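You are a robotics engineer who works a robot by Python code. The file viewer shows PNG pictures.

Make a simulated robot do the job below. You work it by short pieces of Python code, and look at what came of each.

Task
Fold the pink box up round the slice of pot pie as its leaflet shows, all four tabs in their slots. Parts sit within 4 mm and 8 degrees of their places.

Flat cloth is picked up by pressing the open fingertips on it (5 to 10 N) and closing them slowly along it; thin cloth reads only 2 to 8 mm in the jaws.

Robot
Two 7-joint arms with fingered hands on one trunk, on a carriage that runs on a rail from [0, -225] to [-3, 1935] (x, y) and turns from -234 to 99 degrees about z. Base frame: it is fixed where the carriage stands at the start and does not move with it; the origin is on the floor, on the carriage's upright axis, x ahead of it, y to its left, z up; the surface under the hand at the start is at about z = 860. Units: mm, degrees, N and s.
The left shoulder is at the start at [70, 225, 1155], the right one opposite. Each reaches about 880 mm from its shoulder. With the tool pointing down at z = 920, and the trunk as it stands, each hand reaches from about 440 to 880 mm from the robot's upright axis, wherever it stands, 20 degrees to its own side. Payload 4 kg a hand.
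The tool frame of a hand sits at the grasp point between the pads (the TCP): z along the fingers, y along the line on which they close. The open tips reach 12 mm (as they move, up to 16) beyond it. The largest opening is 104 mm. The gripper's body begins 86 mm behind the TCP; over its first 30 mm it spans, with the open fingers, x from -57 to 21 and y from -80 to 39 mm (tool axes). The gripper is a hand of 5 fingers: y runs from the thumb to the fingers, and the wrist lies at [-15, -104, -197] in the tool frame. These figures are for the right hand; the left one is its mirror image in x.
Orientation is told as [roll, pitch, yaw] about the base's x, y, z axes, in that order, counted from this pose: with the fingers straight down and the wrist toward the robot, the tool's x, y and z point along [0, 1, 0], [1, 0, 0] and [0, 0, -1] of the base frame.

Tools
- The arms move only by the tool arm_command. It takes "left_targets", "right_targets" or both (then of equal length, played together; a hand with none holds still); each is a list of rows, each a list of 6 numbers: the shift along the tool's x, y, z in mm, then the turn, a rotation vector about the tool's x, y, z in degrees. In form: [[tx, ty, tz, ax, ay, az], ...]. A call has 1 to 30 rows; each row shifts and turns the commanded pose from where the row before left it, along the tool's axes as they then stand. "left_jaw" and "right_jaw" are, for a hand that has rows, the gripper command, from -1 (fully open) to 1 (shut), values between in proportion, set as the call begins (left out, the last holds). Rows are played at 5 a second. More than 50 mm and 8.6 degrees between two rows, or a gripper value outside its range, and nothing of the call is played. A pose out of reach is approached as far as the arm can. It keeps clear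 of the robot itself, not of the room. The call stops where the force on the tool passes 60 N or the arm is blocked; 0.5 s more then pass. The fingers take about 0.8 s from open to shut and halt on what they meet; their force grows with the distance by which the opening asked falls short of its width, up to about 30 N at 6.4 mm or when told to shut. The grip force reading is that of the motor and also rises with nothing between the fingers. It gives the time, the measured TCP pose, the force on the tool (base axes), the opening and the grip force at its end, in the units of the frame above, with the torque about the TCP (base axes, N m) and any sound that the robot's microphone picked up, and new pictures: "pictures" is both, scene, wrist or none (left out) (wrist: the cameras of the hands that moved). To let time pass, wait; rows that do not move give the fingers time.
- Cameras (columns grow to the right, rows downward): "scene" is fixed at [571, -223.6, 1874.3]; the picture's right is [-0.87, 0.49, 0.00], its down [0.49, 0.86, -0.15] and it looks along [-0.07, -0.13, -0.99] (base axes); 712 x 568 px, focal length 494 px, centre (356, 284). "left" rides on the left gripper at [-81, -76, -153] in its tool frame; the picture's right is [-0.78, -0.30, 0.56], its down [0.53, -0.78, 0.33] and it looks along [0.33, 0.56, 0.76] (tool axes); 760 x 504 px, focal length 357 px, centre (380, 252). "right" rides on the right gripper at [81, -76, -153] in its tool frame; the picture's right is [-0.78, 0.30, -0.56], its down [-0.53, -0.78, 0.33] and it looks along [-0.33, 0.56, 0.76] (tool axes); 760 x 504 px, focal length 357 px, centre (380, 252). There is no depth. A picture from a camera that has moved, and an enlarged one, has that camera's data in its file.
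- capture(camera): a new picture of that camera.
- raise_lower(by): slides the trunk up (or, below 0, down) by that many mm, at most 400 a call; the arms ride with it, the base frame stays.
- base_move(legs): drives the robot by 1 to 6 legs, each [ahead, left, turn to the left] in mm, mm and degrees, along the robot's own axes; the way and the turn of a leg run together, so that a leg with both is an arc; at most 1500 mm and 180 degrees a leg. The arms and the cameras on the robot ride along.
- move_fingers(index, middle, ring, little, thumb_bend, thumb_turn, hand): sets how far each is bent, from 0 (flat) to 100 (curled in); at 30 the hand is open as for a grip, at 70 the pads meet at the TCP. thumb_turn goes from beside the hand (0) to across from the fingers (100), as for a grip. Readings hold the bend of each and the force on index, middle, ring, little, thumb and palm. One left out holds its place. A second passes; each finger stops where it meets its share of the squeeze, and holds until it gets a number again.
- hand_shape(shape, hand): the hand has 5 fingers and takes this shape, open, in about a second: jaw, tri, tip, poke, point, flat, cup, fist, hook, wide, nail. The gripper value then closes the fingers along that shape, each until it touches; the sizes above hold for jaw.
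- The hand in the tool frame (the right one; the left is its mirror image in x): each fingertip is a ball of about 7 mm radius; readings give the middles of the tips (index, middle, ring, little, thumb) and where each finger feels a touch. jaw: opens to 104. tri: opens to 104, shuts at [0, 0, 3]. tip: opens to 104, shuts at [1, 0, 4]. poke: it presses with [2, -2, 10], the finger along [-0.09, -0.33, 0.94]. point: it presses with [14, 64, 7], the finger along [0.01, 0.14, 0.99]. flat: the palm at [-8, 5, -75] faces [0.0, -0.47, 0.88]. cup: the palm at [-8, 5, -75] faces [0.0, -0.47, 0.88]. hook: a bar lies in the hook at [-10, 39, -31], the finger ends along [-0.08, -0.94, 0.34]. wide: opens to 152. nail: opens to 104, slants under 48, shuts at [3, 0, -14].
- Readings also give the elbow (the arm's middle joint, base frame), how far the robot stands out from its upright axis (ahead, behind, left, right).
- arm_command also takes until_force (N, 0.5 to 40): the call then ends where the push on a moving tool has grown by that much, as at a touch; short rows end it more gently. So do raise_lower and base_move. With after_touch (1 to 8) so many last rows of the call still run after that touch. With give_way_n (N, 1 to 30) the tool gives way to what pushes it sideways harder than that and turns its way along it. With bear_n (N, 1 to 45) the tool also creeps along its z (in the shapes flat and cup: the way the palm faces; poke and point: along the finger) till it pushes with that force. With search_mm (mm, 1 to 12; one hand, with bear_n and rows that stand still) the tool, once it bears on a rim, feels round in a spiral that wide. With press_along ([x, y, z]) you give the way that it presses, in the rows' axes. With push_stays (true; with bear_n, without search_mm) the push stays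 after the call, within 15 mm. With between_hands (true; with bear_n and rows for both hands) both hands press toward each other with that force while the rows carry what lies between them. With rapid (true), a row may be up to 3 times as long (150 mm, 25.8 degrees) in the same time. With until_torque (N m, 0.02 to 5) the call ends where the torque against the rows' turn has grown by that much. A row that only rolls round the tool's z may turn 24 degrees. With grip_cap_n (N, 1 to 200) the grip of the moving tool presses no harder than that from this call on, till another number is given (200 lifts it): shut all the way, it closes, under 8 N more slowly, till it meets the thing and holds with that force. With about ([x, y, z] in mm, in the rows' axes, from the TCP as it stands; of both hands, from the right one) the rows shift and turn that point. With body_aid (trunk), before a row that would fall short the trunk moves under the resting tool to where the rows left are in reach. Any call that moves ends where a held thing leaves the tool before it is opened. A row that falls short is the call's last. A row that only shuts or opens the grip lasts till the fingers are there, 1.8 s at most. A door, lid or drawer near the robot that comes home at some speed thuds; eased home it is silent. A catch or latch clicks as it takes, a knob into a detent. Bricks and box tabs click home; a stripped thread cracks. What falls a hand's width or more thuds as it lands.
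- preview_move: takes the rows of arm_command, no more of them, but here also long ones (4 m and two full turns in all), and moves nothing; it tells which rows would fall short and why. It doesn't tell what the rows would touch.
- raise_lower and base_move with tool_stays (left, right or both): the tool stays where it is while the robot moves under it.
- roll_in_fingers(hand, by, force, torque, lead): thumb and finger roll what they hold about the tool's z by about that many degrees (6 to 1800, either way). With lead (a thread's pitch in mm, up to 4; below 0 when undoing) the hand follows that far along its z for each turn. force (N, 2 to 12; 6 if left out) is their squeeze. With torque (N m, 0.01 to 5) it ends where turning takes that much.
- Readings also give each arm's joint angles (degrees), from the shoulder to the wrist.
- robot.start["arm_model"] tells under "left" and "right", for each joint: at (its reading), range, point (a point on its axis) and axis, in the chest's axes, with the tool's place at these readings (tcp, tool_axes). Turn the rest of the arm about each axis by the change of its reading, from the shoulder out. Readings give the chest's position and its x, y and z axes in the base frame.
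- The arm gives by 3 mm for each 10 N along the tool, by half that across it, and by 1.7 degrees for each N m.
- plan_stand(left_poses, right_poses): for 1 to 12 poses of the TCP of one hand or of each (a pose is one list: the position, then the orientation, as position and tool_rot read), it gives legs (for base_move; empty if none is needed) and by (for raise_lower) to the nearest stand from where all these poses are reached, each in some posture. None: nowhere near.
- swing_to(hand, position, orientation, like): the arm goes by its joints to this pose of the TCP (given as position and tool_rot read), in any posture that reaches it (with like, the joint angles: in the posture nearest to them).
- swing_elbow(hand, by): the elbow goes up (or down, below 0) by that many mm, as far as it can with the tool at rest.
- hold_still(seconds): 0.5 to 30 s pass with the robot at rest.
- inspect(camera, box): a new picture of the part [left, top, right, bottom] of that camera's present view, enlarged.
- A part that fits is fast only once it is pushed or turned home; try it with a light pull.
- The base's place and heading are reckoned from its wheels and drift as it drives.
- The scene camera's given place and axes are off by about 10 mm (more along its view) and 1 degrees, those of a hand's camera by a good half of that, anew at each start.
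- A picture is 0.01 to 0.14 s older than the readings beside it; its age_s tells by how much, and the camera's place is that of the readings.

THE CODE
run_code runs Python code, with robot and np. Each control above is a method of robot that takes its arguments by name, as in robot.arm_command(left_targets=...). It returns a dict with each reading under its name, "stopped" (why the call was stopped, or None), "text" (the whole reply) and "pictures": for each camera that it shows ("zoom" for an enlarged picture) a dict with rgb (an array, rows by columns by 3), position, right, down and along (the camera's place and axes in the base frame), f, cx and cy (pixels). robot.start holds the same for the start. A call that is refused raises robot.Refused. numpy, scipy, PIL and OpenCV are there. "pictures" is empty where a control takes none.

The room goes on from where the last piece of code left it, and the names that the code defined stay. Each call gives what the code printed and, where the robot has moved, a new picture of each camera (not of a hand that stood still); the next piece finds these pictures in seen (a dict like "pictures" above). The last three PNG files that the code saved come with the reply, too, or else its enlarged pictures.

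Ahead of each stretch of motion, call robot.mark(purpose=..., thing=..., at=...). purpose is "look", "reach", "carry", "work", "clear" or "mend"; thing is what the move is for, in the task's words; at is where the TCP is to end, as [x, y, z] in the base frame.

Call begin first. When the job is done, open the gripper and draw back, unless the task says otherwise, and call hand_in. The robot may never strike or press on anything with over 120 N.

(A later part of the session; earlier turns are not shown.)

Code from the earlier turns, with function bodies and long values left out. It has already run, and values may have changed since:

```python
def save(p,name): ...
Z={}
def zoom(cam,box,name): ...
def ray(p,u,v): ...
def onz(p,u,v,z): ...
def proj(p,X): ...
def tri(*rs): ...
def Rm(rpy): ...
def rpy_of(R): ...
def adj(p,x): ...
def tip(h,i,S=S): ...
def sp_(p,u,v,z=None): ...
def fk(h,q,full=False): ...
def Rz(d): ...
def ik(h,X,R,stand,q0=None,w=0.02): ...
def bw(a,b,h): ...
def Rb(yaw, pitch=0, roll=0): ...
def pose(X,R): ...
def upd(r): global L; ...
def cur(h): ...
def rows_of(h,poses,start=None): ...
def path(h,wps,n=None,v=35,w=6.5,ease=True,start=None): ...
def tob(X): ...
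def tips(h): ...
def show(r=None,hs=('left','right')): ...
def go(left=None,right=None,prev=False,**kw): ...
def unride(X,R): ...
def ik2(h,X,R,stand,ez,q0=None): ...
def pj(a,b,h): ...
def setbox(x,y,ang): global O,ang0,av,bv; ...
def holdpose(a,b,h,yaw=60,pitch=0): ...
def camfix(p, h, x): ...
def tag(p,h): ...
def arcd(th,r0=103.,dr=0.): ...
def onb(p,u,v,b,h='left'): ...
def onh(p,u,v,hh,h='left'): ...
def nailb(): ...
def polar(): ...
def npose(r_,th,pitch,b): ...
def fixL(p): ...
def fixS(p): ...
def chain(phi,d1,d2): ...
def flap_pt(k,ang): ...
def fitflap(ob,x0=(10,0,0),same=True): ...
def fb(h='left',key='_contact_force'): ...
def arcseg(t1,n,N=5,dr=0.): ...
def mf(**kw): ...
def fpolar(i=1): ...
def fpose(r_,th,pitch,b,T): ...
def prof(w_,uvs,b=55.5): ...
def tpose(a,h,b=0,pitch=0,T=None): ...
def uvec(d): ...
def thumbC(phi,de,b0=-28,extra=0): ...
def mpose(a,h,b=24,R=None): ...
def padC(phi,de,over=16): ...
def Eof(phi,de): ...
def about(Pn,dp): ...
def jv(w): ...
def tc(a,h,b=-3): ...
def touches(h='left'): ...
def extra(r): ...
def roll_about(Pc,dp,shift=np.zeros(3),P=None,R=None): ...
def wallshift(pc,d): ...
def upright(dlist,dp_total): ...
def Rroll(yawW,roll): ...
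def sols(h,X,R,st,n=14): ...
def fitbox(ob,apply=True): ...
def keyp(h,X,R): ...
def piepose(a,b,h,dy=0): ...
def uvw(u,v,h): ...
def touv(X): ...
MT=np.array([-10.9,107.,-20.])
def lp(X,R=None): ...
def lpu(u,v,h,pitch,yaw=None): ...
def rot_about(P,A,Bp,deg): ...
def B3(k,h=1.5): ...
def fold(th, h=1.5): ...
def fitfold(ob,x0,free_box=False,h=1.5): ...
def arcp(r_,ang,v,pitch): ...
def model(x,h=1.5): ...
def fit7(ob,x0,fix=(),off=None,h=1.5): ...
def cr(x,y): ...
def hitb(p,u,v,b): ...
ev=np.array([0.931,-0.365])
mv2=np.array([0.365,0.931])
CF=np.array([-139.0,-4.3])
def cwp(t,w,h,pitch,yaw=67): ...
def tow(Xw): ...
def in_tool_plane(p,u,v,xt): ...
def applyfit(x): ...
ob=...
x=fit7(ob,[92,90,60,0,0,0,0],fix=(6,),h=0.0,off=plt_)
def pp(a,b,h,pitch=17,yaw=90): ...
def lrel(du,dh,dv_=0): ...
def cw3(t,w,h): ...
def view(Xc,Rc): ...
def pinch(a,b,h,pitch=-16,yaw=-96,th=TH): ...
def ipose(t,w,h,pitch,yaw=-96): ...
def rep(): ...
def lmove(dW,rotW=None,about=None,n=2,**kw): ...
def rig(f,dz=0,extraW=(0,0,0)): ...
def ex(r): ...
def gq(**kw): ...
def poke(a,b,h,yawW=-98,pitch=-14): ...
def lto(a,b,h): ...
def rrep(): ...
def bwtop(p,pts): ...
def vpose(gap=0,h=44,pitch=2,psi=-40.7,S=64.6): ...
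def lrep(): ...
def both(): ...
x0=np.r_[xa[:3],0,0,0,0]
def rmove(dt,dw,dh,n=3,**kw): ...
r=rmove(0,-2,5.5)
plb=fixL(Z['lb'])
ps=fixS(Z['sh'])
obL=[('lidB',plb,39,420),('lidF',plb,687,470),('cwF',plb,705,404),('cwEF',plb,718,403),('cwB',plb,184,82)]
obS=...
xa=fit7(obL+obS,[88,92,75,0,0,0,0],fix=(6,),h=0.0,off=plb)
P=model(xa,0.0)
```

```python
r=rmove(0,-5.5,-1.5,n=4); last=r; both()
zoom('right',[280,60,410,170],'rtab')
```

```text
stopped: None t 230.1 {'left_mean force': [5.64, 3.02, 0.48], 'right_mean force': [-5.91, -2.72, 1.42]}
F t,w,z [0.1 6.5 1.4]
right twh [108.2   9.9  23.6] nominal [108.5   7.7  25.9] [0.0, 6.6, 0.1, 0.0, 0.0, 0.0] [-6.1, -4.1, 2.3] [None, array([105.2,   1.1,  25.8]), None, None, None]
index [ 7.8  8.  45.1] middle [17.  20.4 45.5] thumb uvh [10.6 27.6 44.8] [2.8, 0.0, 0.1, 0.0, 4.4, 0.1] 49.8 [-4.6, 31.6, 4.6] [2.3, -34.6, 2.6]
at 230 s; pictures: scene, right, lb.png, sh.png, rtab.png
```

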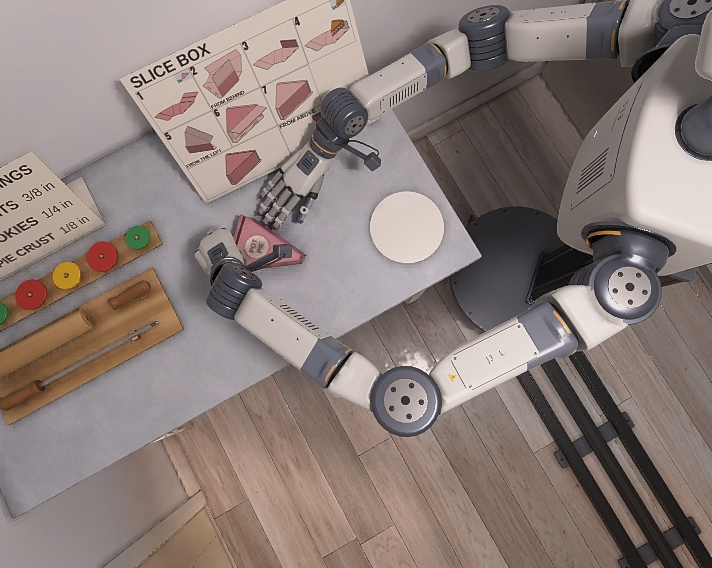

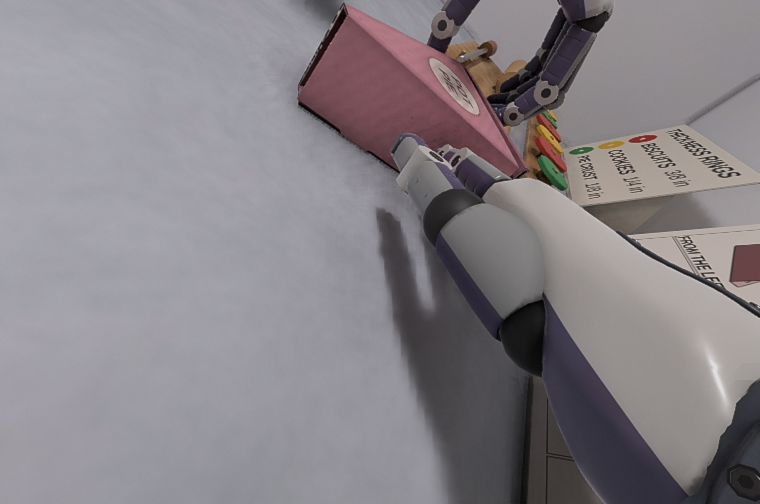

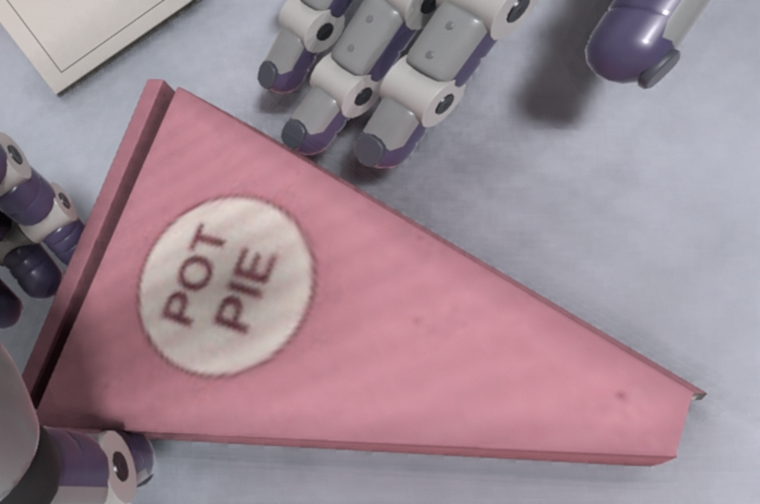

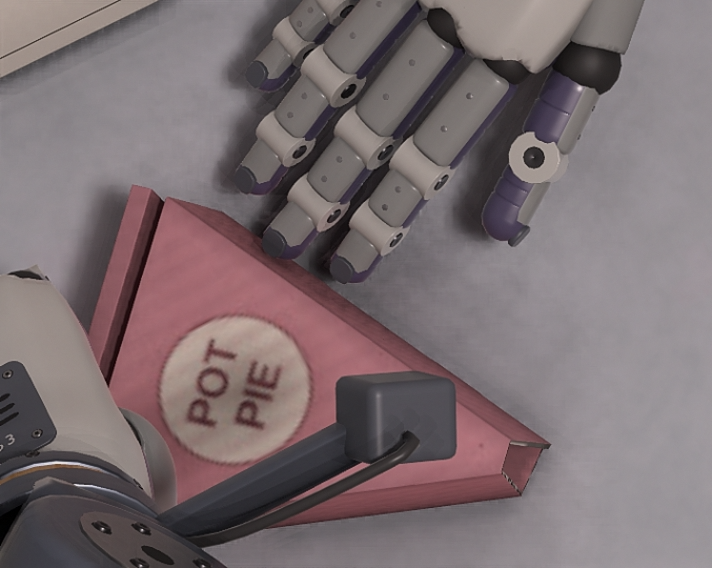

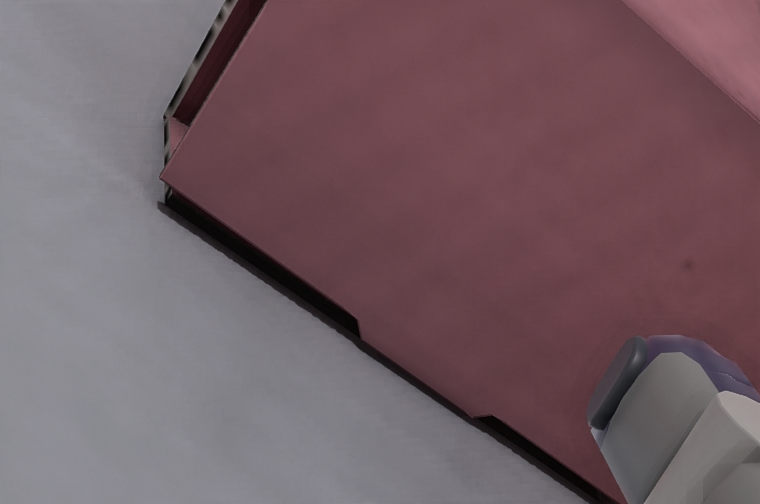

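```python
import inspect as _i
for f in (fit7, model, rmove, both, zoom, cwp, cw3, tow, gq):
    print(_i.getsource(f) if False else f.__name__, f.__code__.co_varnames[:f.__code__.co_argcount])
both()
```

```text
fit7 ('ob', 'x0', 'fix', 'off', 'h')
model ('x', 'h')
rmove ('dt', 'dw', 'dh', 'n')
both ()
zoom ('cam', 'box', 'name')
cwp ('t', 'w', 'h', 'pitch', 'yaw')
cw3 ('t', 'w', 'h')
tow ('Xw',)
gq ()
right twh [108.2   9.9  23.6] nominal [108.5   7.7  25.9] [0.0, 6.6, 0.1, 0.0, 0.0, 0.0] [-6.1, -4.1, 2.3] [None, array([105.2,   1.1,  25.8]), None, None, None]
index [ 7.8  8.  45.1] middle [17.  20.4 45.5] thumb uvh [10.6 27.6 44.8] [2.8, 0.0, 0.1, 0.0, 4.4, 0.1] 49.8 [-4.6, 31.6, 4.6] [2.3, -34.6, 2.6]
at 230 s; pictures: rb.png, lb.png, sh.png
```

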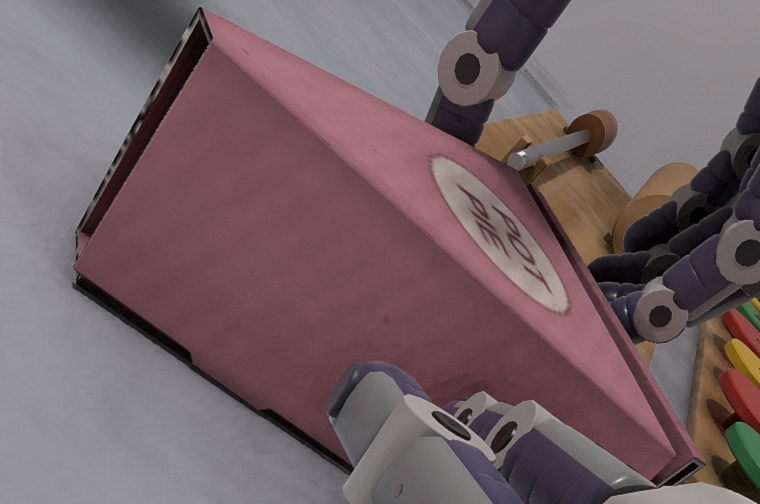

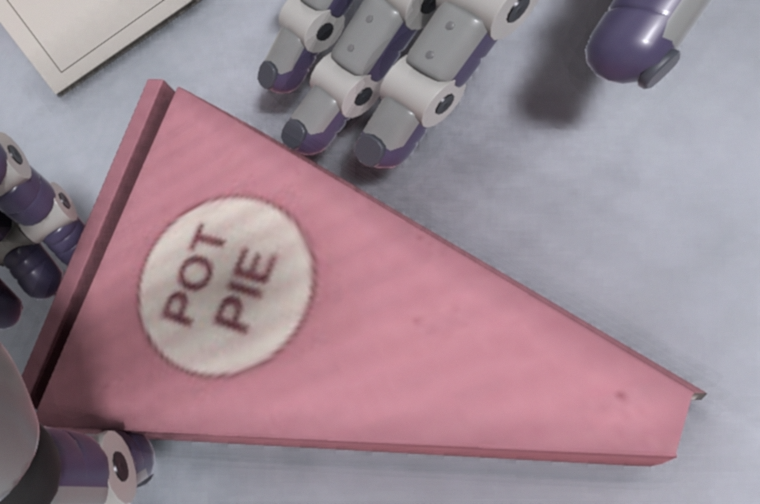

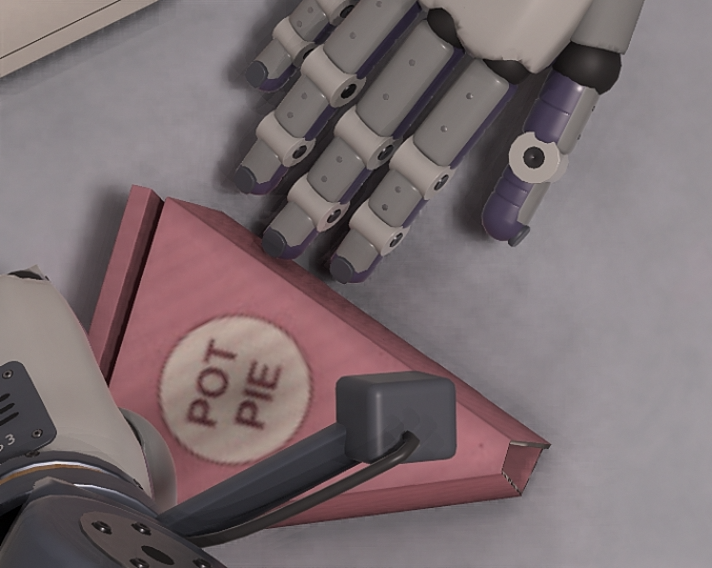

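```python
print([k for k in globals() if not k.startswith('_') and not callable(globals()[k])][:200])
print(Z.keys() if isinstance(Z,dict) else type(Z))
try:
    print([(o[0],o[2],o[3]) for o in ob]); print(x)
except Exception as e: print(e)
m=model([90,90,90,0,0,0,0],0.0); 
print({k:np.round(v,1) for k,v in m.items()})
```

```text
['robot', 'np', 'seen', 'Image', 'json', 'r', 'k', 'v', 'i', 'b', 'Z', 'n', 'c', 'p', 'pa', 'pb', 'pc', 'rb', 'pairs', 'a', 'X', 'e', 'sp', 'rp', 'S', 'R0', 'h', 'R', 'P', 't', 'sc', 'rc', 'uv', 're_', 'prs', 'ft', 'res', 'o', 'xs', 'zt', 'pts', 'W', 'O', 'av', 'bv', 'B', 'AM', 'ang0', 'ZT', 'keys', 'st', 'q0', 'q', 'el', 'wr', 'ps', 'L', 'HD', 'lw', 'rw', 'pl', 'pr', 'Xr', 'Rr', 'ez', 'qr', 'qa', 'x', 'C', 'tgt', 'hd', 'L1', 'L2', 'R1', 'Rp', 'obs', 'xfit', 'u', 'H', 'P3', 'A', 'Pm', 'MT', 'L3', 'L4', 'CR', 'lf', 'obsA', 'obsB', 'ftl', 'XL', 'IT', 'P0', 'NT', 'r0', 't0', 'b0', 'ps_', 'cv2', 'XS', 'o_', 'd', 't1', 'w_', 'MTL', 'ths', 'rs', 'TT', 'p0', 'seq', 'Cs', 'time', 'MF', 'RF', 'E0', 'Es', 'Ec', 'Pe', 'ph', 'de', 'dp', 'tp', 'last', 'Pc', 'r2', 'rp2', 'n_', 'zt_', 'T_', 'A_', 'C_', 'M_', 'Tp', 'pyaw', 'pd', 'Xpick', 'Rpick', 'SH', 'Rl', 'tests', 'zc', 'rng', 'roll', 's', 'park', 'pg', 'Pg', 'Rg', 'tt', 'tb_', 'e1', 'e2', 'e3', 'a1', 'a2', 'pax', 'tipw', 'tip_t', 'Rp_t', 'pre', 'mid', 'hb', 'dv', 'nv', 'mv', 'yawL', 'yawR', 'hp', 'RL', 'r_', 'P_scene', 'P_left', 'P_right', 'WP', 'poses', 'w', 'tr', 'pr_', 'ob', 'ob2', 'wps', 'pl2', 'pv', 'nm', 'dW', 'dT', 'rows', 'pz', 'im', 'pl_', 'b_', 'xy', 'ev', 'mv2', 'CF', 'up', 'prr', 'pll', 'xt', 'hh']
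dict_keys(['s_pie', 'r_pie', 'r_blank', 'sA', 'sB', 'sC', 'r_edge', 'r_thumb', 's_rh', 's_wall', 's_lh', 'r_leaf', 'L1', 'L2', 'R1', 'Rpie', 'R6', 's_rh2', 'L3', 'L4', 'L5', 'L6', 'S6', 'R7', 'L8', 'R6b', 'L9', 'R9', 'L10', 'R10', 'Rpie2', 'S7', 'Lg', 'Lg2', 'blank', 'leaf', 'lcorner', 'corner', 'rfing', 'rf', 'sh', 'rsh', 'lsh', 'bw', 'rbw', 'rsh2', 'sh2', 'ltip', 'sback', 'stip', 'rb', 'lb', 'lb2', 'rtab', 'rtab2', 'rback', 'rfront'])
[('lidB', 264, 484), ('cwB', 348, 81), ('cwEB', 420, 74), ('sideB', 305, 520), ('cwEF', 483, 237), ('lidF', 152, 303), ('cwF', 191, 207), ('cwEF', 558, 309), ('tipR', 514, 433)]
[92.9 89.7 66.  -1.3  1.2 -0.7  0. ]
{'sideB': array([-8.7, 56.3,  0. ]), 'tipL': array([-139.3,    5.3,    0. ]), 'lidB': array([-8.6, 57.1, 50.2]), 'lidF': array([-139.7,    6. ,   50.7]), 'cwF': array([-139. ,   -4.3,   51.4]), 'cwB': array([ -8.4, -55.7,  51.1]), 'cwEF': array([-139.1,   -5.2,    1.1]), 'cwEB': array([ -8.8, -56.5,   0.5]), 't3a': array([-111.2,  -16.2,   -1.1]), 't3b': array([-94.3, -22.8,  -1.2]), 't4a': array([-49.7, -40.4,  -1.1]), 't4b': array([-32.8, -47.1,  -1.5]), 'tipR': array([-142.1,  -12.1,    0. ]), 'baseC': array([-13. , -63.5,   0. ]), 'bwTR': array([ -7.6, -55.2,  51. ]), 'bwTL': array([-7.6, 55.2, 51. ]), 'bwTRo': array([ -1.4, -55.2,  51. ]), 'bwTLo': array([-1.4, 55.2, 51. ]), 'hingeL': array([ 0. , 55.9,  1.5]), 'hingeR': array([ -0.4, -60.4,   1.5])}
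at 230 s; pictures: none, as the robot has not moved
```

```python
pl_=fixL(Z['lb']); ps_=fixS(Z['sh']); pr_=Z['rb']
ob=[('lidF',ps_,501,471),('cwF',ps_,510,441),('cwEF',ps_,550,445),('tipL',ps_,521,496),('cwB',ps_,168,197),('cwEB',ps_,223,211),
    ('lidB',pl_,35,420),('lidF',pl_,676,457),('cwF',pl_,693,394),('cwB',pl_,177,87),
    ('lidF',pr_,202,7),('cwF',pr_,212,41),('cwEF',pr_,76,270),('tipR',pr_,73,285),('cwB',pr_,675,452)]
try:
    x=fit7(ob,[89,92,78,0,0,0,0],fix=(6,),h=0.0,off=pr_)
    print(x)
except Exception as e:
    import traceback; traceback.print_exc()
zoom('right',[280,60,410,170],'rtab')
```

```text
th1,th2,th3,dx,dy,rot,tilt [88.5 92.6 78.   1.9  1.3  1.2  0. ] off [-0.6 -1. ] res [ 1.1 -0.1  0.3 -0.6 -0.4 -0.1  0.6 -0.9  0.2 -1.4 -0.2 -0.3 -1.   1.2
  0.4  0.5 -0.8  0.9 -0.  -0.3 -0.9  1.4  0.5  0.1 -0.1 -0.1  1.1 -1.7
 -0.7  0.3]
[88.5 92.6 78.   1.9  1.3  1.2  0. ]
at 230 s; pictures: rtab.png
```

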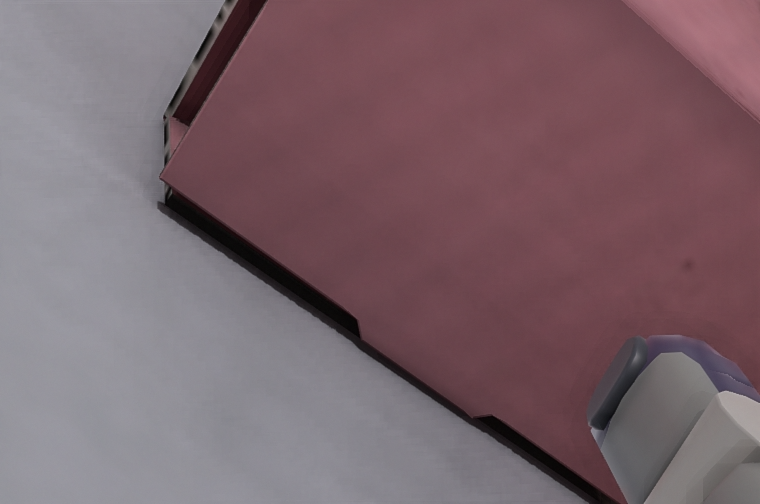

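```python
def tw_(P): 
    d=np.array(P[:2])-CF[:2]; return np.array([d@ev[:2],d@mv2[:2]*-1 if False else d@np.array([-0.365,-0.931]),P[2]])
for xx in ([90,90,90,0,0,0,0],[88.5,92.6,78,0,0,0,0],[88.5,89,78,0,0,0,0],[88.5,87,82,0,0,0,0],[88.5,87,88,0,0,0,0],[88.5,91.5,88,0,0,0,0],[90,86,87,0,0,0,0],[90,86,90,0,0,0,0],[90,86,93,0,0,0,0]):
    m=model(xx,0.0)
    print(xx[:3],{k:np.round(tw_(m[k]),1).tolist() for k in ('t3a','t3b','t4a','t4b','cwF','cwB')})
print(CF,ev,mv2)
```

```text
[90, 90, 90] {'t3a': [30.2, 0.9, -1.1], 't3b': [48.3, 1.0, -1.2], 't4a': [96.4, 1.0, -1.1], 't4b': [114.5, 1.1, -1.5], 'cwF': [-0.0, 0.0, 51.4], 'cwB': [140.3, 0.2, 51.1]}
[88.5, 92.6, 78] {'t3a': [28.7, 10.0, -0.5], 't3b': [46.8, 10.0, -0.9], 't4a': [94.8, 10.1, -1.4], 't4b': [112.9, 10.2, -2.0], 'cwF': [-0.9, -0.9, 51.2], 'cwB': [139.4, -0.7, 49.1]}
[88.5, 89, 78] {'t3a': [30.8, 12.3, 1.9], 't3b': [48.9, 12.3, 2.3], 't4a': [96.9, 12.3, 3.8], 't4b': [115.1, 12.4, 4.0], 'cwF': [-0.9, -1.0, 51.8], 'cwB': [139.4, -0.8, 55.6]}
[88.5, 87, 82] {'t3a': [32.0, 10.0, 2.5], 't3b': [50.1, 10.0, 3.3], 't4a': [98.0, 10.0, 6.0], 't4b': [116.2, 10.0, 6.6], 'cwF': [-1.0, -1.0, 52.1], 'cwB': [139.2, -1.0, 59.2]}
[88.5, 87, 88] {'t3a': [32.0, 4.7, 1.6], 't3b': [50.1, 4.7, 2.4], 't4a': [98.1, 4.7, 5.1], 't4b': [116.2, 4.7, 5.7], 'cwF': [-1.0, -1.0, 52.1], 'cwB': [139.2, -1.0, 59.2]}
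[88.5, 91.5, 88] {'t3a': [29.4, 1.8, -1.0], 't3b': [47.5, 1.8, -1.2], 't4a': [95.5, 1.9, -1.1], 't4b': [113.6, 1.9, -1.4], 'cwF': [-0.9, -0.9, 51.4], 'cwB': [139.4, -0.7, 51.1]}
[90, 86, 87] {'t3a': [32.6, 6.2, 1.4], 't3b': [50.7, 6.2, 2.1], 't4a': [98.7, 6.2, 4.5], 't4b': [116.8, 6.2, 5.0], 'cwF': [-0.1, -0.0, 52.1], 'cwB': [140.1, -0.0, 58.4]}
[90, 86, 90] {'t3a': [32.6, 3.5, 1.2], 't3b': [50.7, 3.5, 1.9], 't4a': [98.7, 3.5, 4.2], 't4b': [116.8, 3.5, 4.8], 'cwF': [-0.1, -0.0, 52.1], 'cwB': [140.1, -0.0, 58.4]}
[90, 86, 93] {'t3a': [32.7, 0.8, 1.1], 't3b': [50.7, 0.8, 1.8], 't4a': [98.7, 0.8, 4.1], 't4b': [116.8, 0.8, 4.7], 'cwF': [-0.1, -0.0, 52.1], 'cwB': [140.1, -0.0, 58.4]}
[-139.    -4.3] [ 0.9 -0.4] [0.4 0.9]
at 230 s; pictures: none, as the robot has not moved
```

```python
r=rmove(0,3.0,3.0,n=3); ex(r); last=r
both(); zoom('right',[280,60,410,170],'rtab')
```

```text
stopped: None t 231.7 {'left_mean force': [3.14, 1.6, 0.62], 'right_mean force': [-2.65, -1.95, -0.06]}
F t,w,z [ 0.7  3.2 -0.1]
stopped: None t 231.7 {'left_mean force': [3.14, 1.6, 0.62], 'right_mean force': [-2.65, -1.95, -0.06]}
right twh [108.1   7.7  34.4] nominal [108.9   9.6  29. ] [0.0, 2.4, 0.0, 0.1, 0.0, 0.0] [-2.5, -1.0, -0.6] [None, array([105.9,  -0.9,  35.5]), None, None, None]
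index [ 7.5  7.3 44.4] middle [16.7 19.8 45.1] thumb uvh [ 9.7 28.6 43.6] [1.3, 0.1, 0.0, 0.0, 2.7, 0.1] 49.4 [-4.6, 31.6, 4.6] [1.7, -34.5, 3.3]
at 232 s; pictures: scene, right, lb.png, sh.png, rtab.png
```

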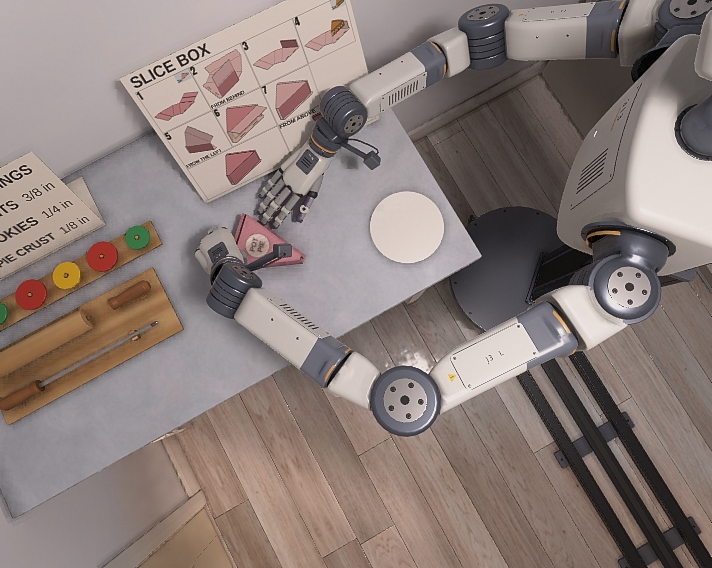

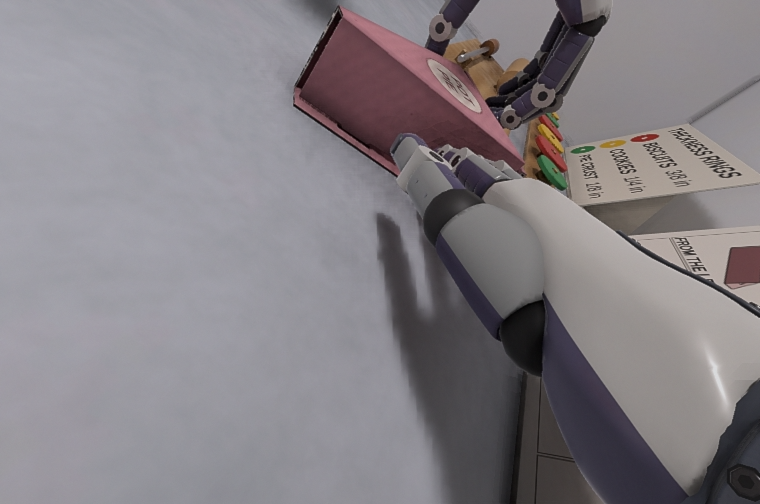

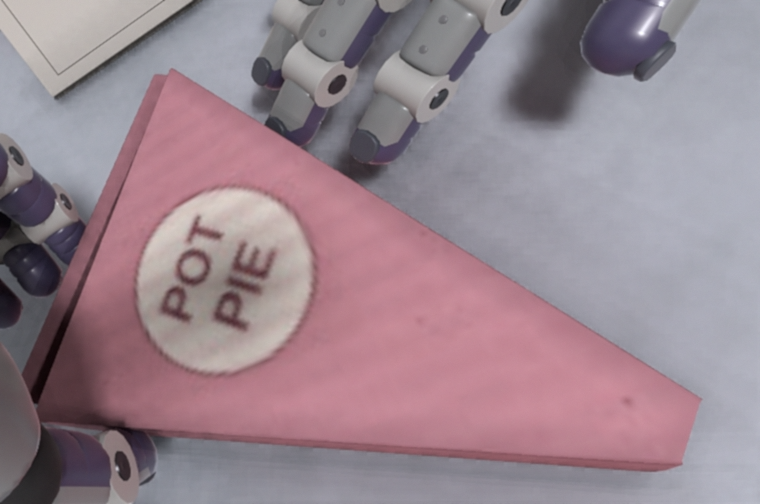

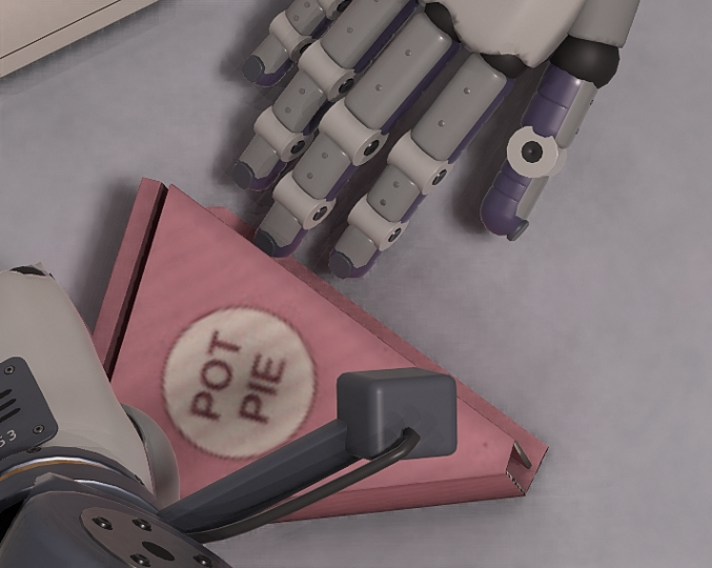

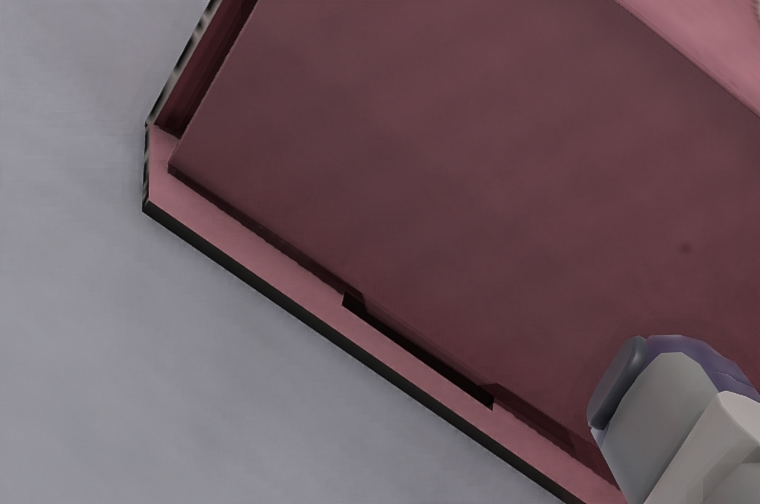

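```python
zoom('right',[320,105,390,151],'rtab2'); zoom('right',[280,0,560,186],'rb'); zoom('scene',[228,205,278,245],'sback')
```

```text
at 232 s; pictures: rtab2.png, rb.png, sback.png
```

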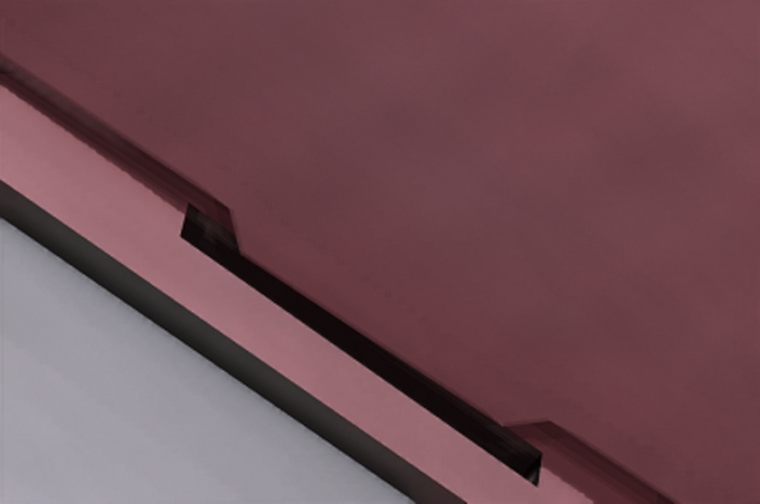

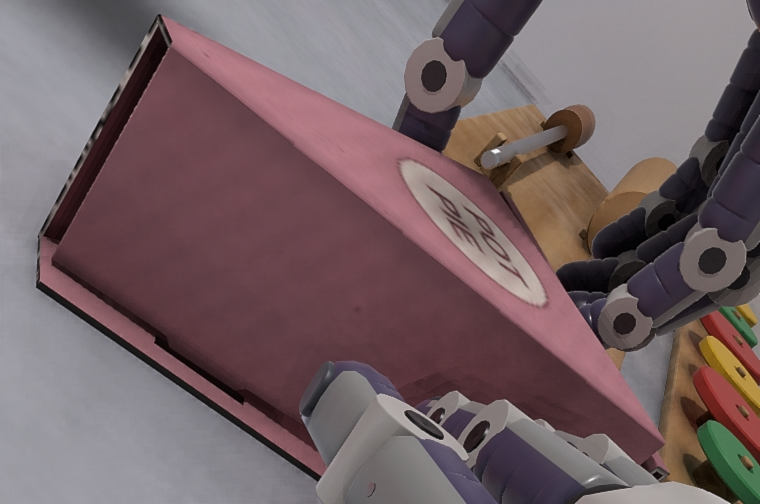

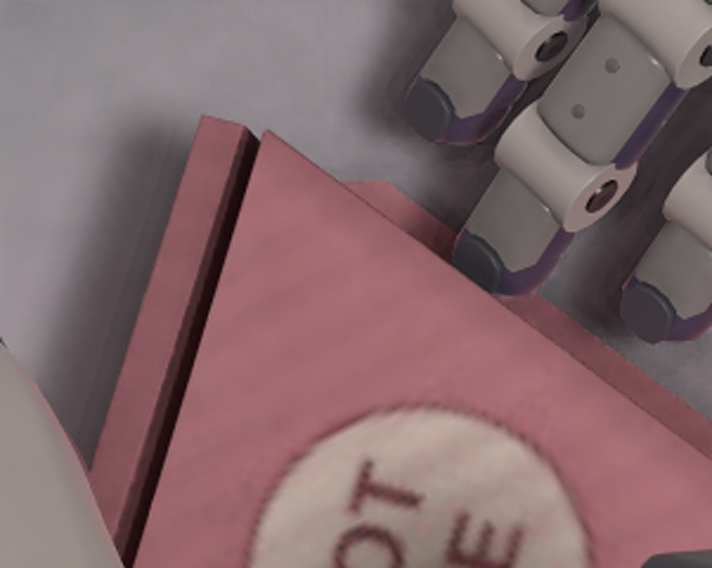

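```python
pl_=fixL(Z['lb']); ps_=fixS(Z['sh']); pr_=Z['rb']; pt_=Z['rtab2']
ob=[('lidF',ps_,506,471),('cwF',ps_,513,441),('cwEF',ps_,531,464),('tipL',ps_,525,495),('tipR',ps_,549,448),('cwB',ps_,171,184),
    ('lidB',pl_,35,420),('lidF',pl_,682,463),('cwF',pl_,701,400),('cwB',pl_,171,68),
    ('lidF',pr_,160,16),('cwF',pr_,171,44),('cwEF',pr_,52,262),('tipR',pr_,38,288),('cwB',pr_,665,443)]
x=fit7(ob,[89,88,90,0,0,0,0],fix=(6,),h=0.0,off=pr_)
m=model([x[0],x[1],x[2],0,0,0,0],0.0)
print({k:np.round(tw_(m[k]),1).tolist() for k in ('t3a','t3b','t4a','t4b','cwF','cwB','cwEF','cwEB')})
print('cam',tow(pt_['position']))
for nm,(u,v) in dict(slotoF=(181,236),slotoB=(538,486),slotiF=(190,204),slotiB=(541,455),edge=(0,181),edge2=(465,503),tabF=(240,252),tabB=(503,427),rootF=(230,208),rootB=(548,420)).items():
    print(nm,[np.round(tow(onz(pt_,u,v,860+hh)),1).tolist() for hh in (1.5,3,4.5)])
```

```text
th1,th2,th3,dx,dy,rot,tilt [87.6 89.1 91.6  0.3 -0.4  0.2  0. ] off [ 2.9 -2.9] res [ 1.1  0.9  1.   0.4  0.4  0.1  0.8 -0.3  0.2 -0.3  0.6 -0.1 -0.9 -0.6
  0.1 -0.2 -1.   0.1 -0.5 -0.2 -0.7  1.2  0.5  0.4  0.8  0.1  0.5 -1.
 -1.  -0.7]
{'t3a': [30.8, 0.1, 0.7], 't3b': [48.9, 0.1, 1.2], 't4a': [96.9, 0.1, 3.2], 't4b': [115.0, 0.1, 3.6], 'cwF': [-1.5, -1.5, 51.9], 'cwB': [138.8, -1.5, 57.1], 'cwEF': [0.7, 0.1, 1.6], 'cwEB': [140.8, 0.1, 6.6]}
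cam [ -8.8 204.9 116.6]
slotoF [[29.5, -3.6, 1.5], [29.0, -0.8, 3.0], [28.5, 1.9, 4.5]]
slotoB [[55.5, -3.9, 1.5], [54.7, -1.2, 3.0], [53.8, 1.6, 4.5]]
slotiF [[29.5, -7.3, 1.5], [29.0, -4.5, 3.0], [28.5, -1.8, 4.5]]
slotiB [[55.4, -7.3, 1.5], [54.6, -4.5, 3.0], [53.7, -1.7, 4.5]]
edge [[18.6, 3.2, 1.5], [18.2, 5.8, 3.0], [17.9, 8.5, 4.5]]
edge2 [[50.8, 2.9, 1.5], [50.0, 5.5, 3.0], [49.2, 8.2, 4.5]]
tabF [[33.3, -6.1, 1.5], [32.7, -3.3, 3.0], [32.2, -0.6, 4.5]]
tabB [[52.5, -7.3, 1.5], [51.7, -4.6, 3.0], [50.9, -1.8, 4.5]]
rootF [[32.0, -9.7, 1.5], [31.4, -6.9, 3.0], [30.9, -4.1, 4.5]]
rootB [[55.5, -11.4, 1.5], [54.7, -8.6, 3.0], [53.9, -5.8, 4.5]]
at 232 s; pictures: none, as the robot has not moved
```

```python
print(r['text'][:3000])
```

```text
time_s: 231.7
left_position: [704.5, -519.8, 908.0]
left_tool_rot: [0.3, -1.9, -85.3]
left_contact_force: [3.0, 0.6, 0.4]
left_mean force: [3.14, 1.6, 0.62]
left_ft_torque: [0.0, -0.01, -0.03]
left_grip_width: 49.4
left_grip_force: 1.0
left_shape: jaw
left_bend: [50.0, 52.0, 55.0, 56.0, 51.0, 100.0]
left_finger forces: [1.3, 0.1, 0.0, 0.0, 2.7, 0.1]
left_fingertips: [[-4.6, 31.6, 4.6], [10.9, 30.6, 4.0], [27.4, 26.2, -0.5], [43.5, 28.4, -11.1], [1.7, -34.5, 3.3]]
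left_touch: [[-9.7, 27.2, 4.4], -, -, -, [-1.0, -29.5, 3.7]]
left_joint angles: [88.7, 51.0, -98.3, 66.8, 110.7, -45.3, -29.0]
left_elbow: [556.4, -128.4, 1152.6]
right_position: [527.1, -577.8, 844.7]
right_tool_rot: [-0.1, -13.4, 16.4]
right_contact_force: [-2.5, -1.0, -0.6]
right_mean force: [-2.65, -1.95, -0.06]
right_ft_torque: [0.08, -0.07, -0.15]
right_grip_width: 0.0
right_grip_force: 0.0
right_shape: flat
right_bend: [0.0, 0.0, 0.0, 2.0, 70.0, 0.0]
right_finger forces: [0.0, 2.4, 0.0, 0.1, 0.0, 0.0]
right_fingertips: [[12.5, 96.0, -25.5], [-9.9, 110.0, -24.9], [-31.6, 98.6, -23.1], [-54.9, 74.8, -32.6], [39.5, 55.9, -46.8]]
right_touch: [-, [-6.6, 118.2, -24.0], -, -, -]
right_joint angles: [59.6, 3.1, -64.9, 65.3, 65.6, -46.5, -16.8]
right_elbow: [70.1, -638.4, 994.7]
right joints allow a turn about the tool's z of: [90.0, -50.0]
trunk travel left (down, up): [-651.0, 289.0]
robot x, y, heading: [1.0, -213.7, -49.0]
stands out: [758.0, 1879.0, 1642.0, 303.0]
chest position: [-0.2, -216.9, 1158.0]
chest axes: [[0.6533, -0.7571, -0.0001], [0.7571, 0.6533, 0.0], [0.0001, 0.0, 1.0]]
at 232 s; pictures: none, as the robot has not moved
```

```python
r=rmove(0,0.5,-4.0,n=4); ex(r); last=r
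both(); zoom('right',[280,60,410,170],'rtab'); zoom('right',[320,100,390,146],'rtab2')
print(r['right_fingertips'][1])
```

```text
stopped: None t 234.5 {'left_mean force': [1.04, 0.36, 0.02], 'right_mean force': [-0.53, -0.13, -0.04], 'heard': 'click'}
F t,w,z [-0.1  0.5 -0. ]
stopped: None t 234.5 {'left_mean force': [1.04, 0.36, 0.02], 'right_mean force': [-0.53, -0.13, -0.04], 'heard': 'click'}
right twh [106.7  11.9  24.5] nominal [107.   11.3  25.7] [0.1, 0.3, 0.0, 0.0, 0.0, 0.1] [0.0, 0.2, 0.4] [None, array([103.5,   2.7,  26.6]), None, None, None]
index [ 7.   5.8 44.1] middle [17.7 18.9 46. ] thumb uvh [ 8.9 30.  43.3] [0.9, 0.0, 0.1, 0.0, 0.8, 0.0] 50.1 [-5.6, 32.2, 4.9] [0.7, -34.5, 3.5]
[-10.7, 106.1, -19.0]
at 235 s; pictures: scene, right, sh.png, rtab.png, rtab2.png
```

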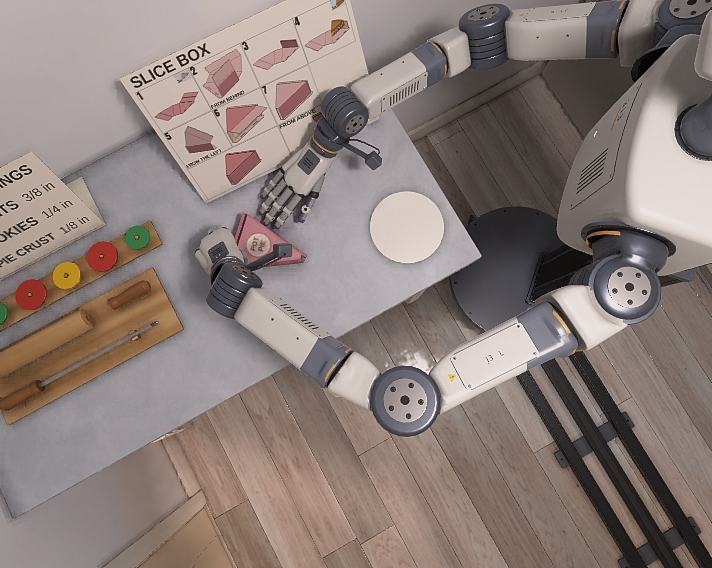

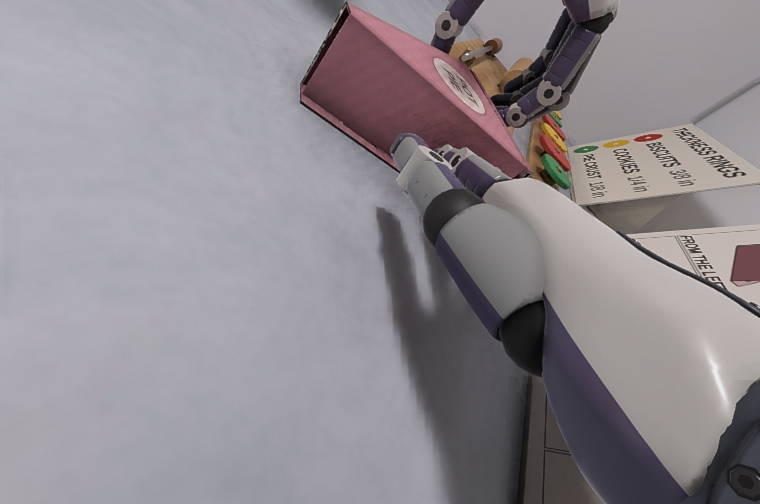

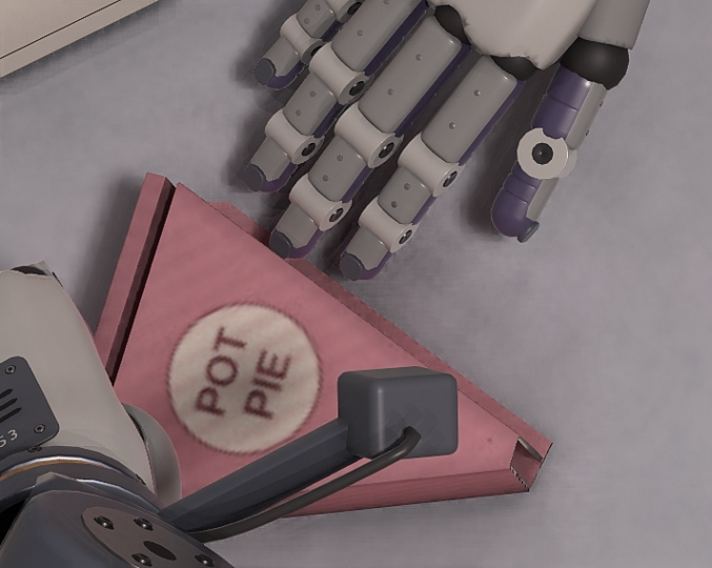

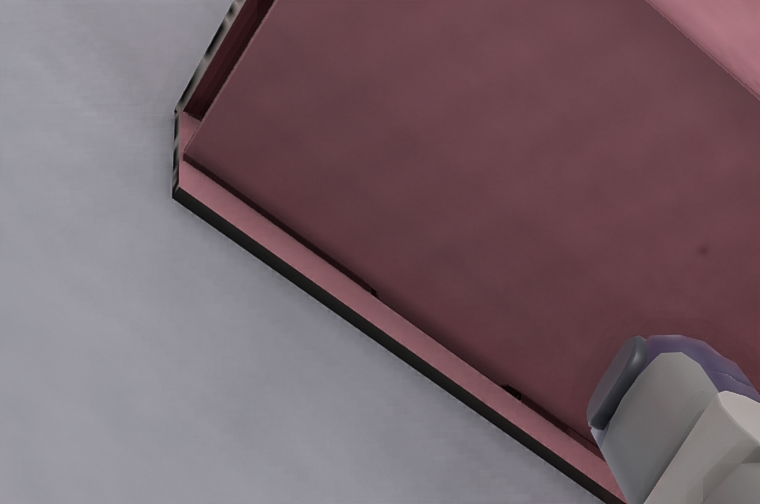

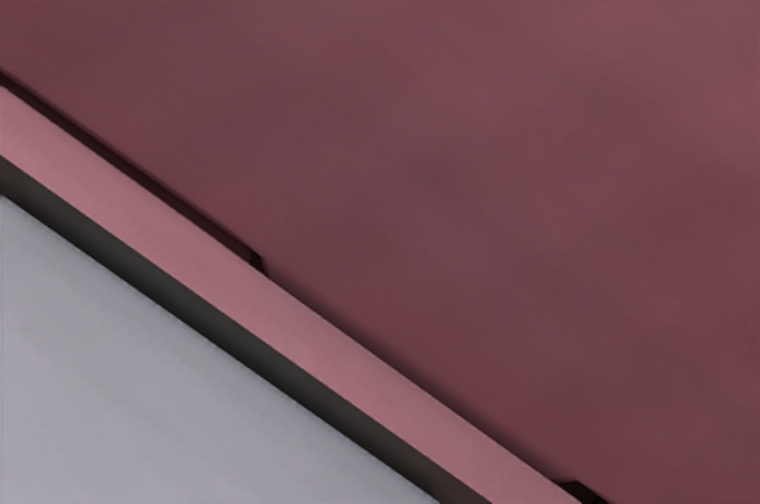

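```python
print([l for l in r['text'].split('\n') if 'heard' in l or 'click' in l])
zoom('right',[280,0,560,186],'rb'); zoom('scene',[228,205,278,245],'sback'); zoom('right',[480,130,560,183],'rback')
```

```text
['heard: click']
at 235 s; pictures: rb.png, sback.png, rback.png
```

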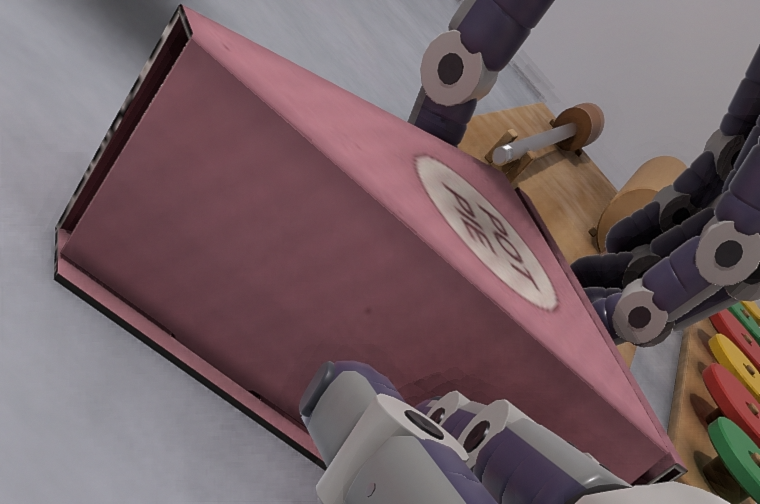

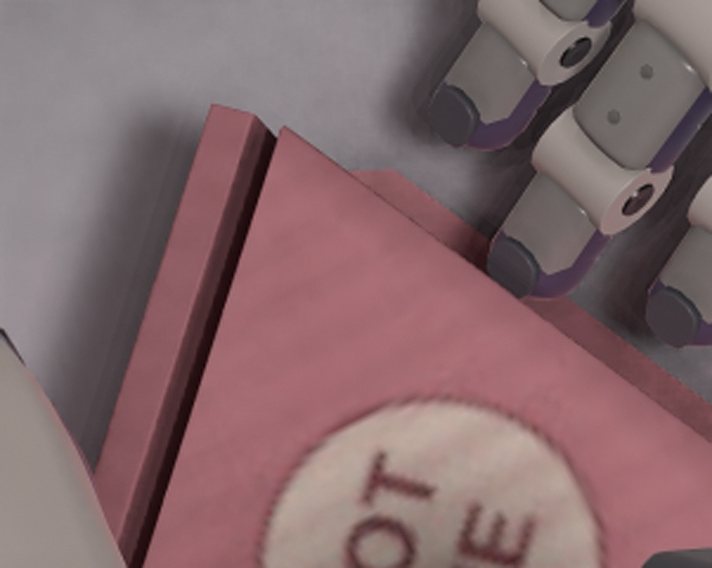

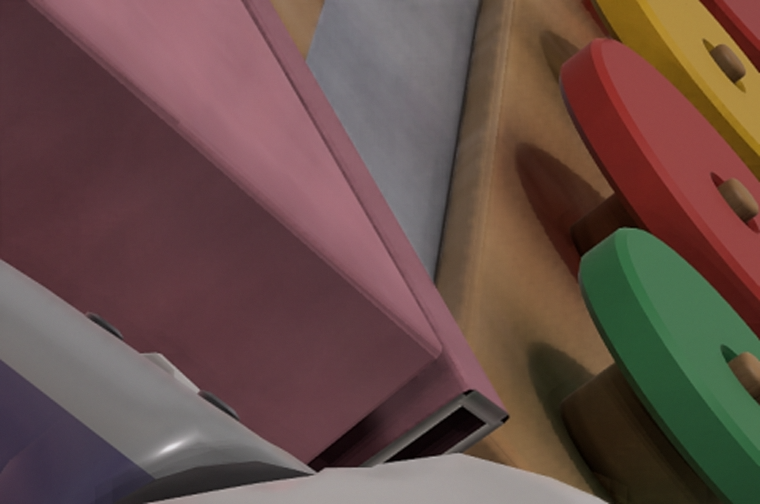

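View lb.png

```text
The path lb.png is not an absolute path, it should start with `/`. Maybe you meant /lb.png?
```

```python
import PIL.Image as PI
zoom('right',[285,80,345,120],'rfront'); zoom('right',[350,130,410,170],'rtab2')
PI.fromarray(Z['lb']['rgb']).save('lb.png')
```

```text
at 235 s; pictures: rfront.png, rtab2.png, lb.png
```

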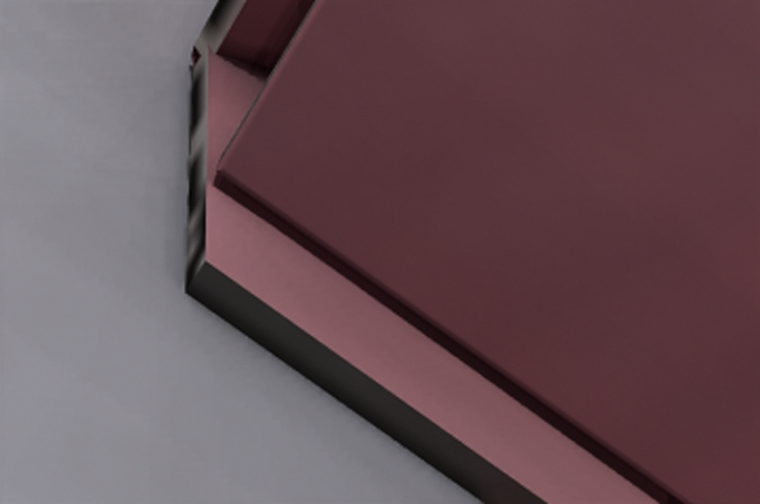

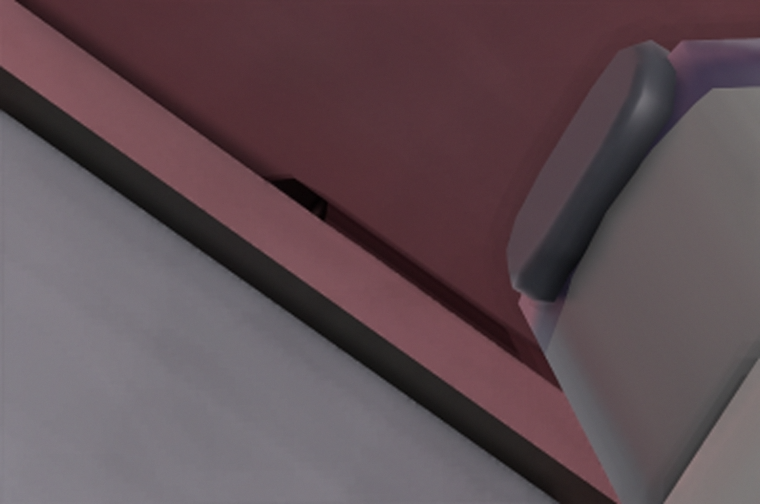

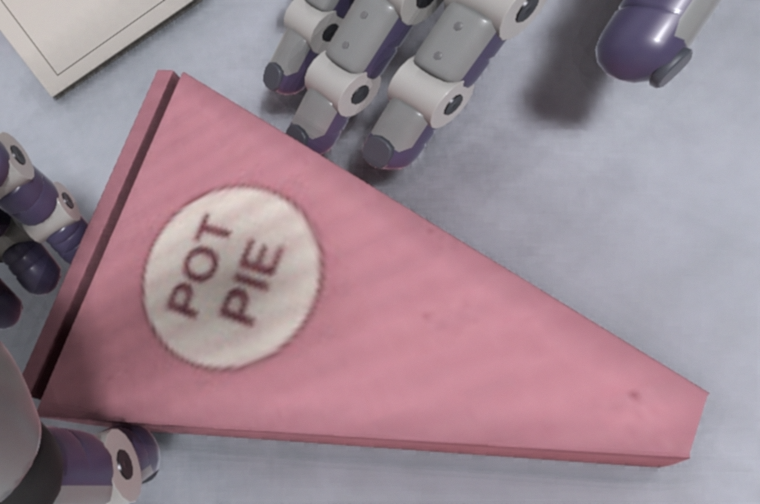

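```python
pf_=Z['rfront']; pt_=Z['rtab2']
H0=3.0
E1=tow(onz(pf_,205,262,860+H0)); E2=tow(onz(pf_,560,503,860+H0)); E3=tow(onz(pt_,0,66,860+H0)); E4=tow(onz(pt_,618,503,860+H0))
print(E1,E2,E3,E4)
k_=np.polyfit([E1[0],E2[0],E3[0],E4[0]],[E1[1],E2[1],E3[1],E4[1]],1); print(k_)
S1=tow(onz(pt_,325,220,860+H0)); S2=tow(onz(pt_,272,181,860+H0)); dS=np.mean([S1[1]-np.polyval(k_,S1[0]),S2[1]-np.polyval(k_,S2[0])]); print('slot outer from edge',dS,S1,S2)
from scipy.optimize import brentq
for nm,pic,u,v in (('front corner',pf_,217,168),('t20',pf_,670,485),('tab root B',pt_,293,177),('t65',pt_,508,328)):
    f=lambda hh:(lambda P:P[1]-np.polyval(k_,P[0])-dS)(tow(onz(pic,u,v,860+hh)))
    hh=brentq(f,-5,20); print(nm,np.round(tow(onz(pic,u,v,860+hh)),1),'gap',round(hh-H0,2))
pl_=fixL(Z['lb']); ps_=fixS(Z['sh']); pr_=Z['rb']
ob=[('lidF',ps_,511,467),('cwF',ps_,517,436),('cwEF',ps_,541,457),('tipL',ps_,529,490),('tipR',ps_,553,445),('cwB',ps_,178,183),
    ('lidB',pl_,40,414),('lidF',pl_,689,457),('cwF',pl_,708,394),('cwB',pl_,182,72),
    ('lidF',pr_,181,5),('cwF',pr_,191,37),('cwEF',pr_,63,255),('tipR',pr_,55,279),('cwB',pr_,665,454)]
x=fit7(ob,[89,88,90,0,0,0,0],fix=(6,),h=0.0,off=pr_)
m=model([x[0],x[1],x[2],0,0,0,0],0.0)
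print({k:np.round(tw_(m[k]),1).tolist() for k in ('t3a','t3b','t4a','t4b','cwF','cwB','cwEF','cwEB')})
```

```text
[-0.2 10.3  3. ] [18.6  9.4  3. ] [33.5 10.   3. ] [72.7  9.7  3. ]
[-0. 10.]
slot outer from edge -6.314274163028072 [52.8  3.4  3. ] [49.4  3.4  3. ]
front corner [-1.5  3.7  3.6] gap 0.63
t20 [23.1  3.6  4. ] gap 1.04
tab root B [50.1  3.4  3.9] gap 0.89
t65 [64.   3.3  4.1] gap 1.08
th1,th2,th3,dx,dy,rot,tilt [87.9 91.5 87.5 -0.5 -2.1  0.1  0. ] off [ 1.  -2.6] res [ 0.7  0.6  1.   0.4  0.7  0.5  0.7  0.   0.1 -0.5  0.8 -0.3 -1.4 -0.2
  0.2 -0.4 -1.  -0.  -0.3 -0.3 -0.6  1.5  0.6  0.3  0.1  0.1  0.5 -0.9
 -0.7 -1. ]
{'t3a': [29.4, 2.2, -0.7], 't3b': [47.4, 2.3, -0.7], 't4a': [95.5, 2.3, -0.3], 't4b': [113.6, 2.4, -0.5], 'cwF': [-1.3, -1.3, 51.5], 'cwB': [139.1, -1.1, 52.1], 'cwEF': [-0.7, 2.1, 1.3], 'cwEB': [139.4, 2.3, 1.6]}
at 235 s; pictures: none, as the robot has not moved
```

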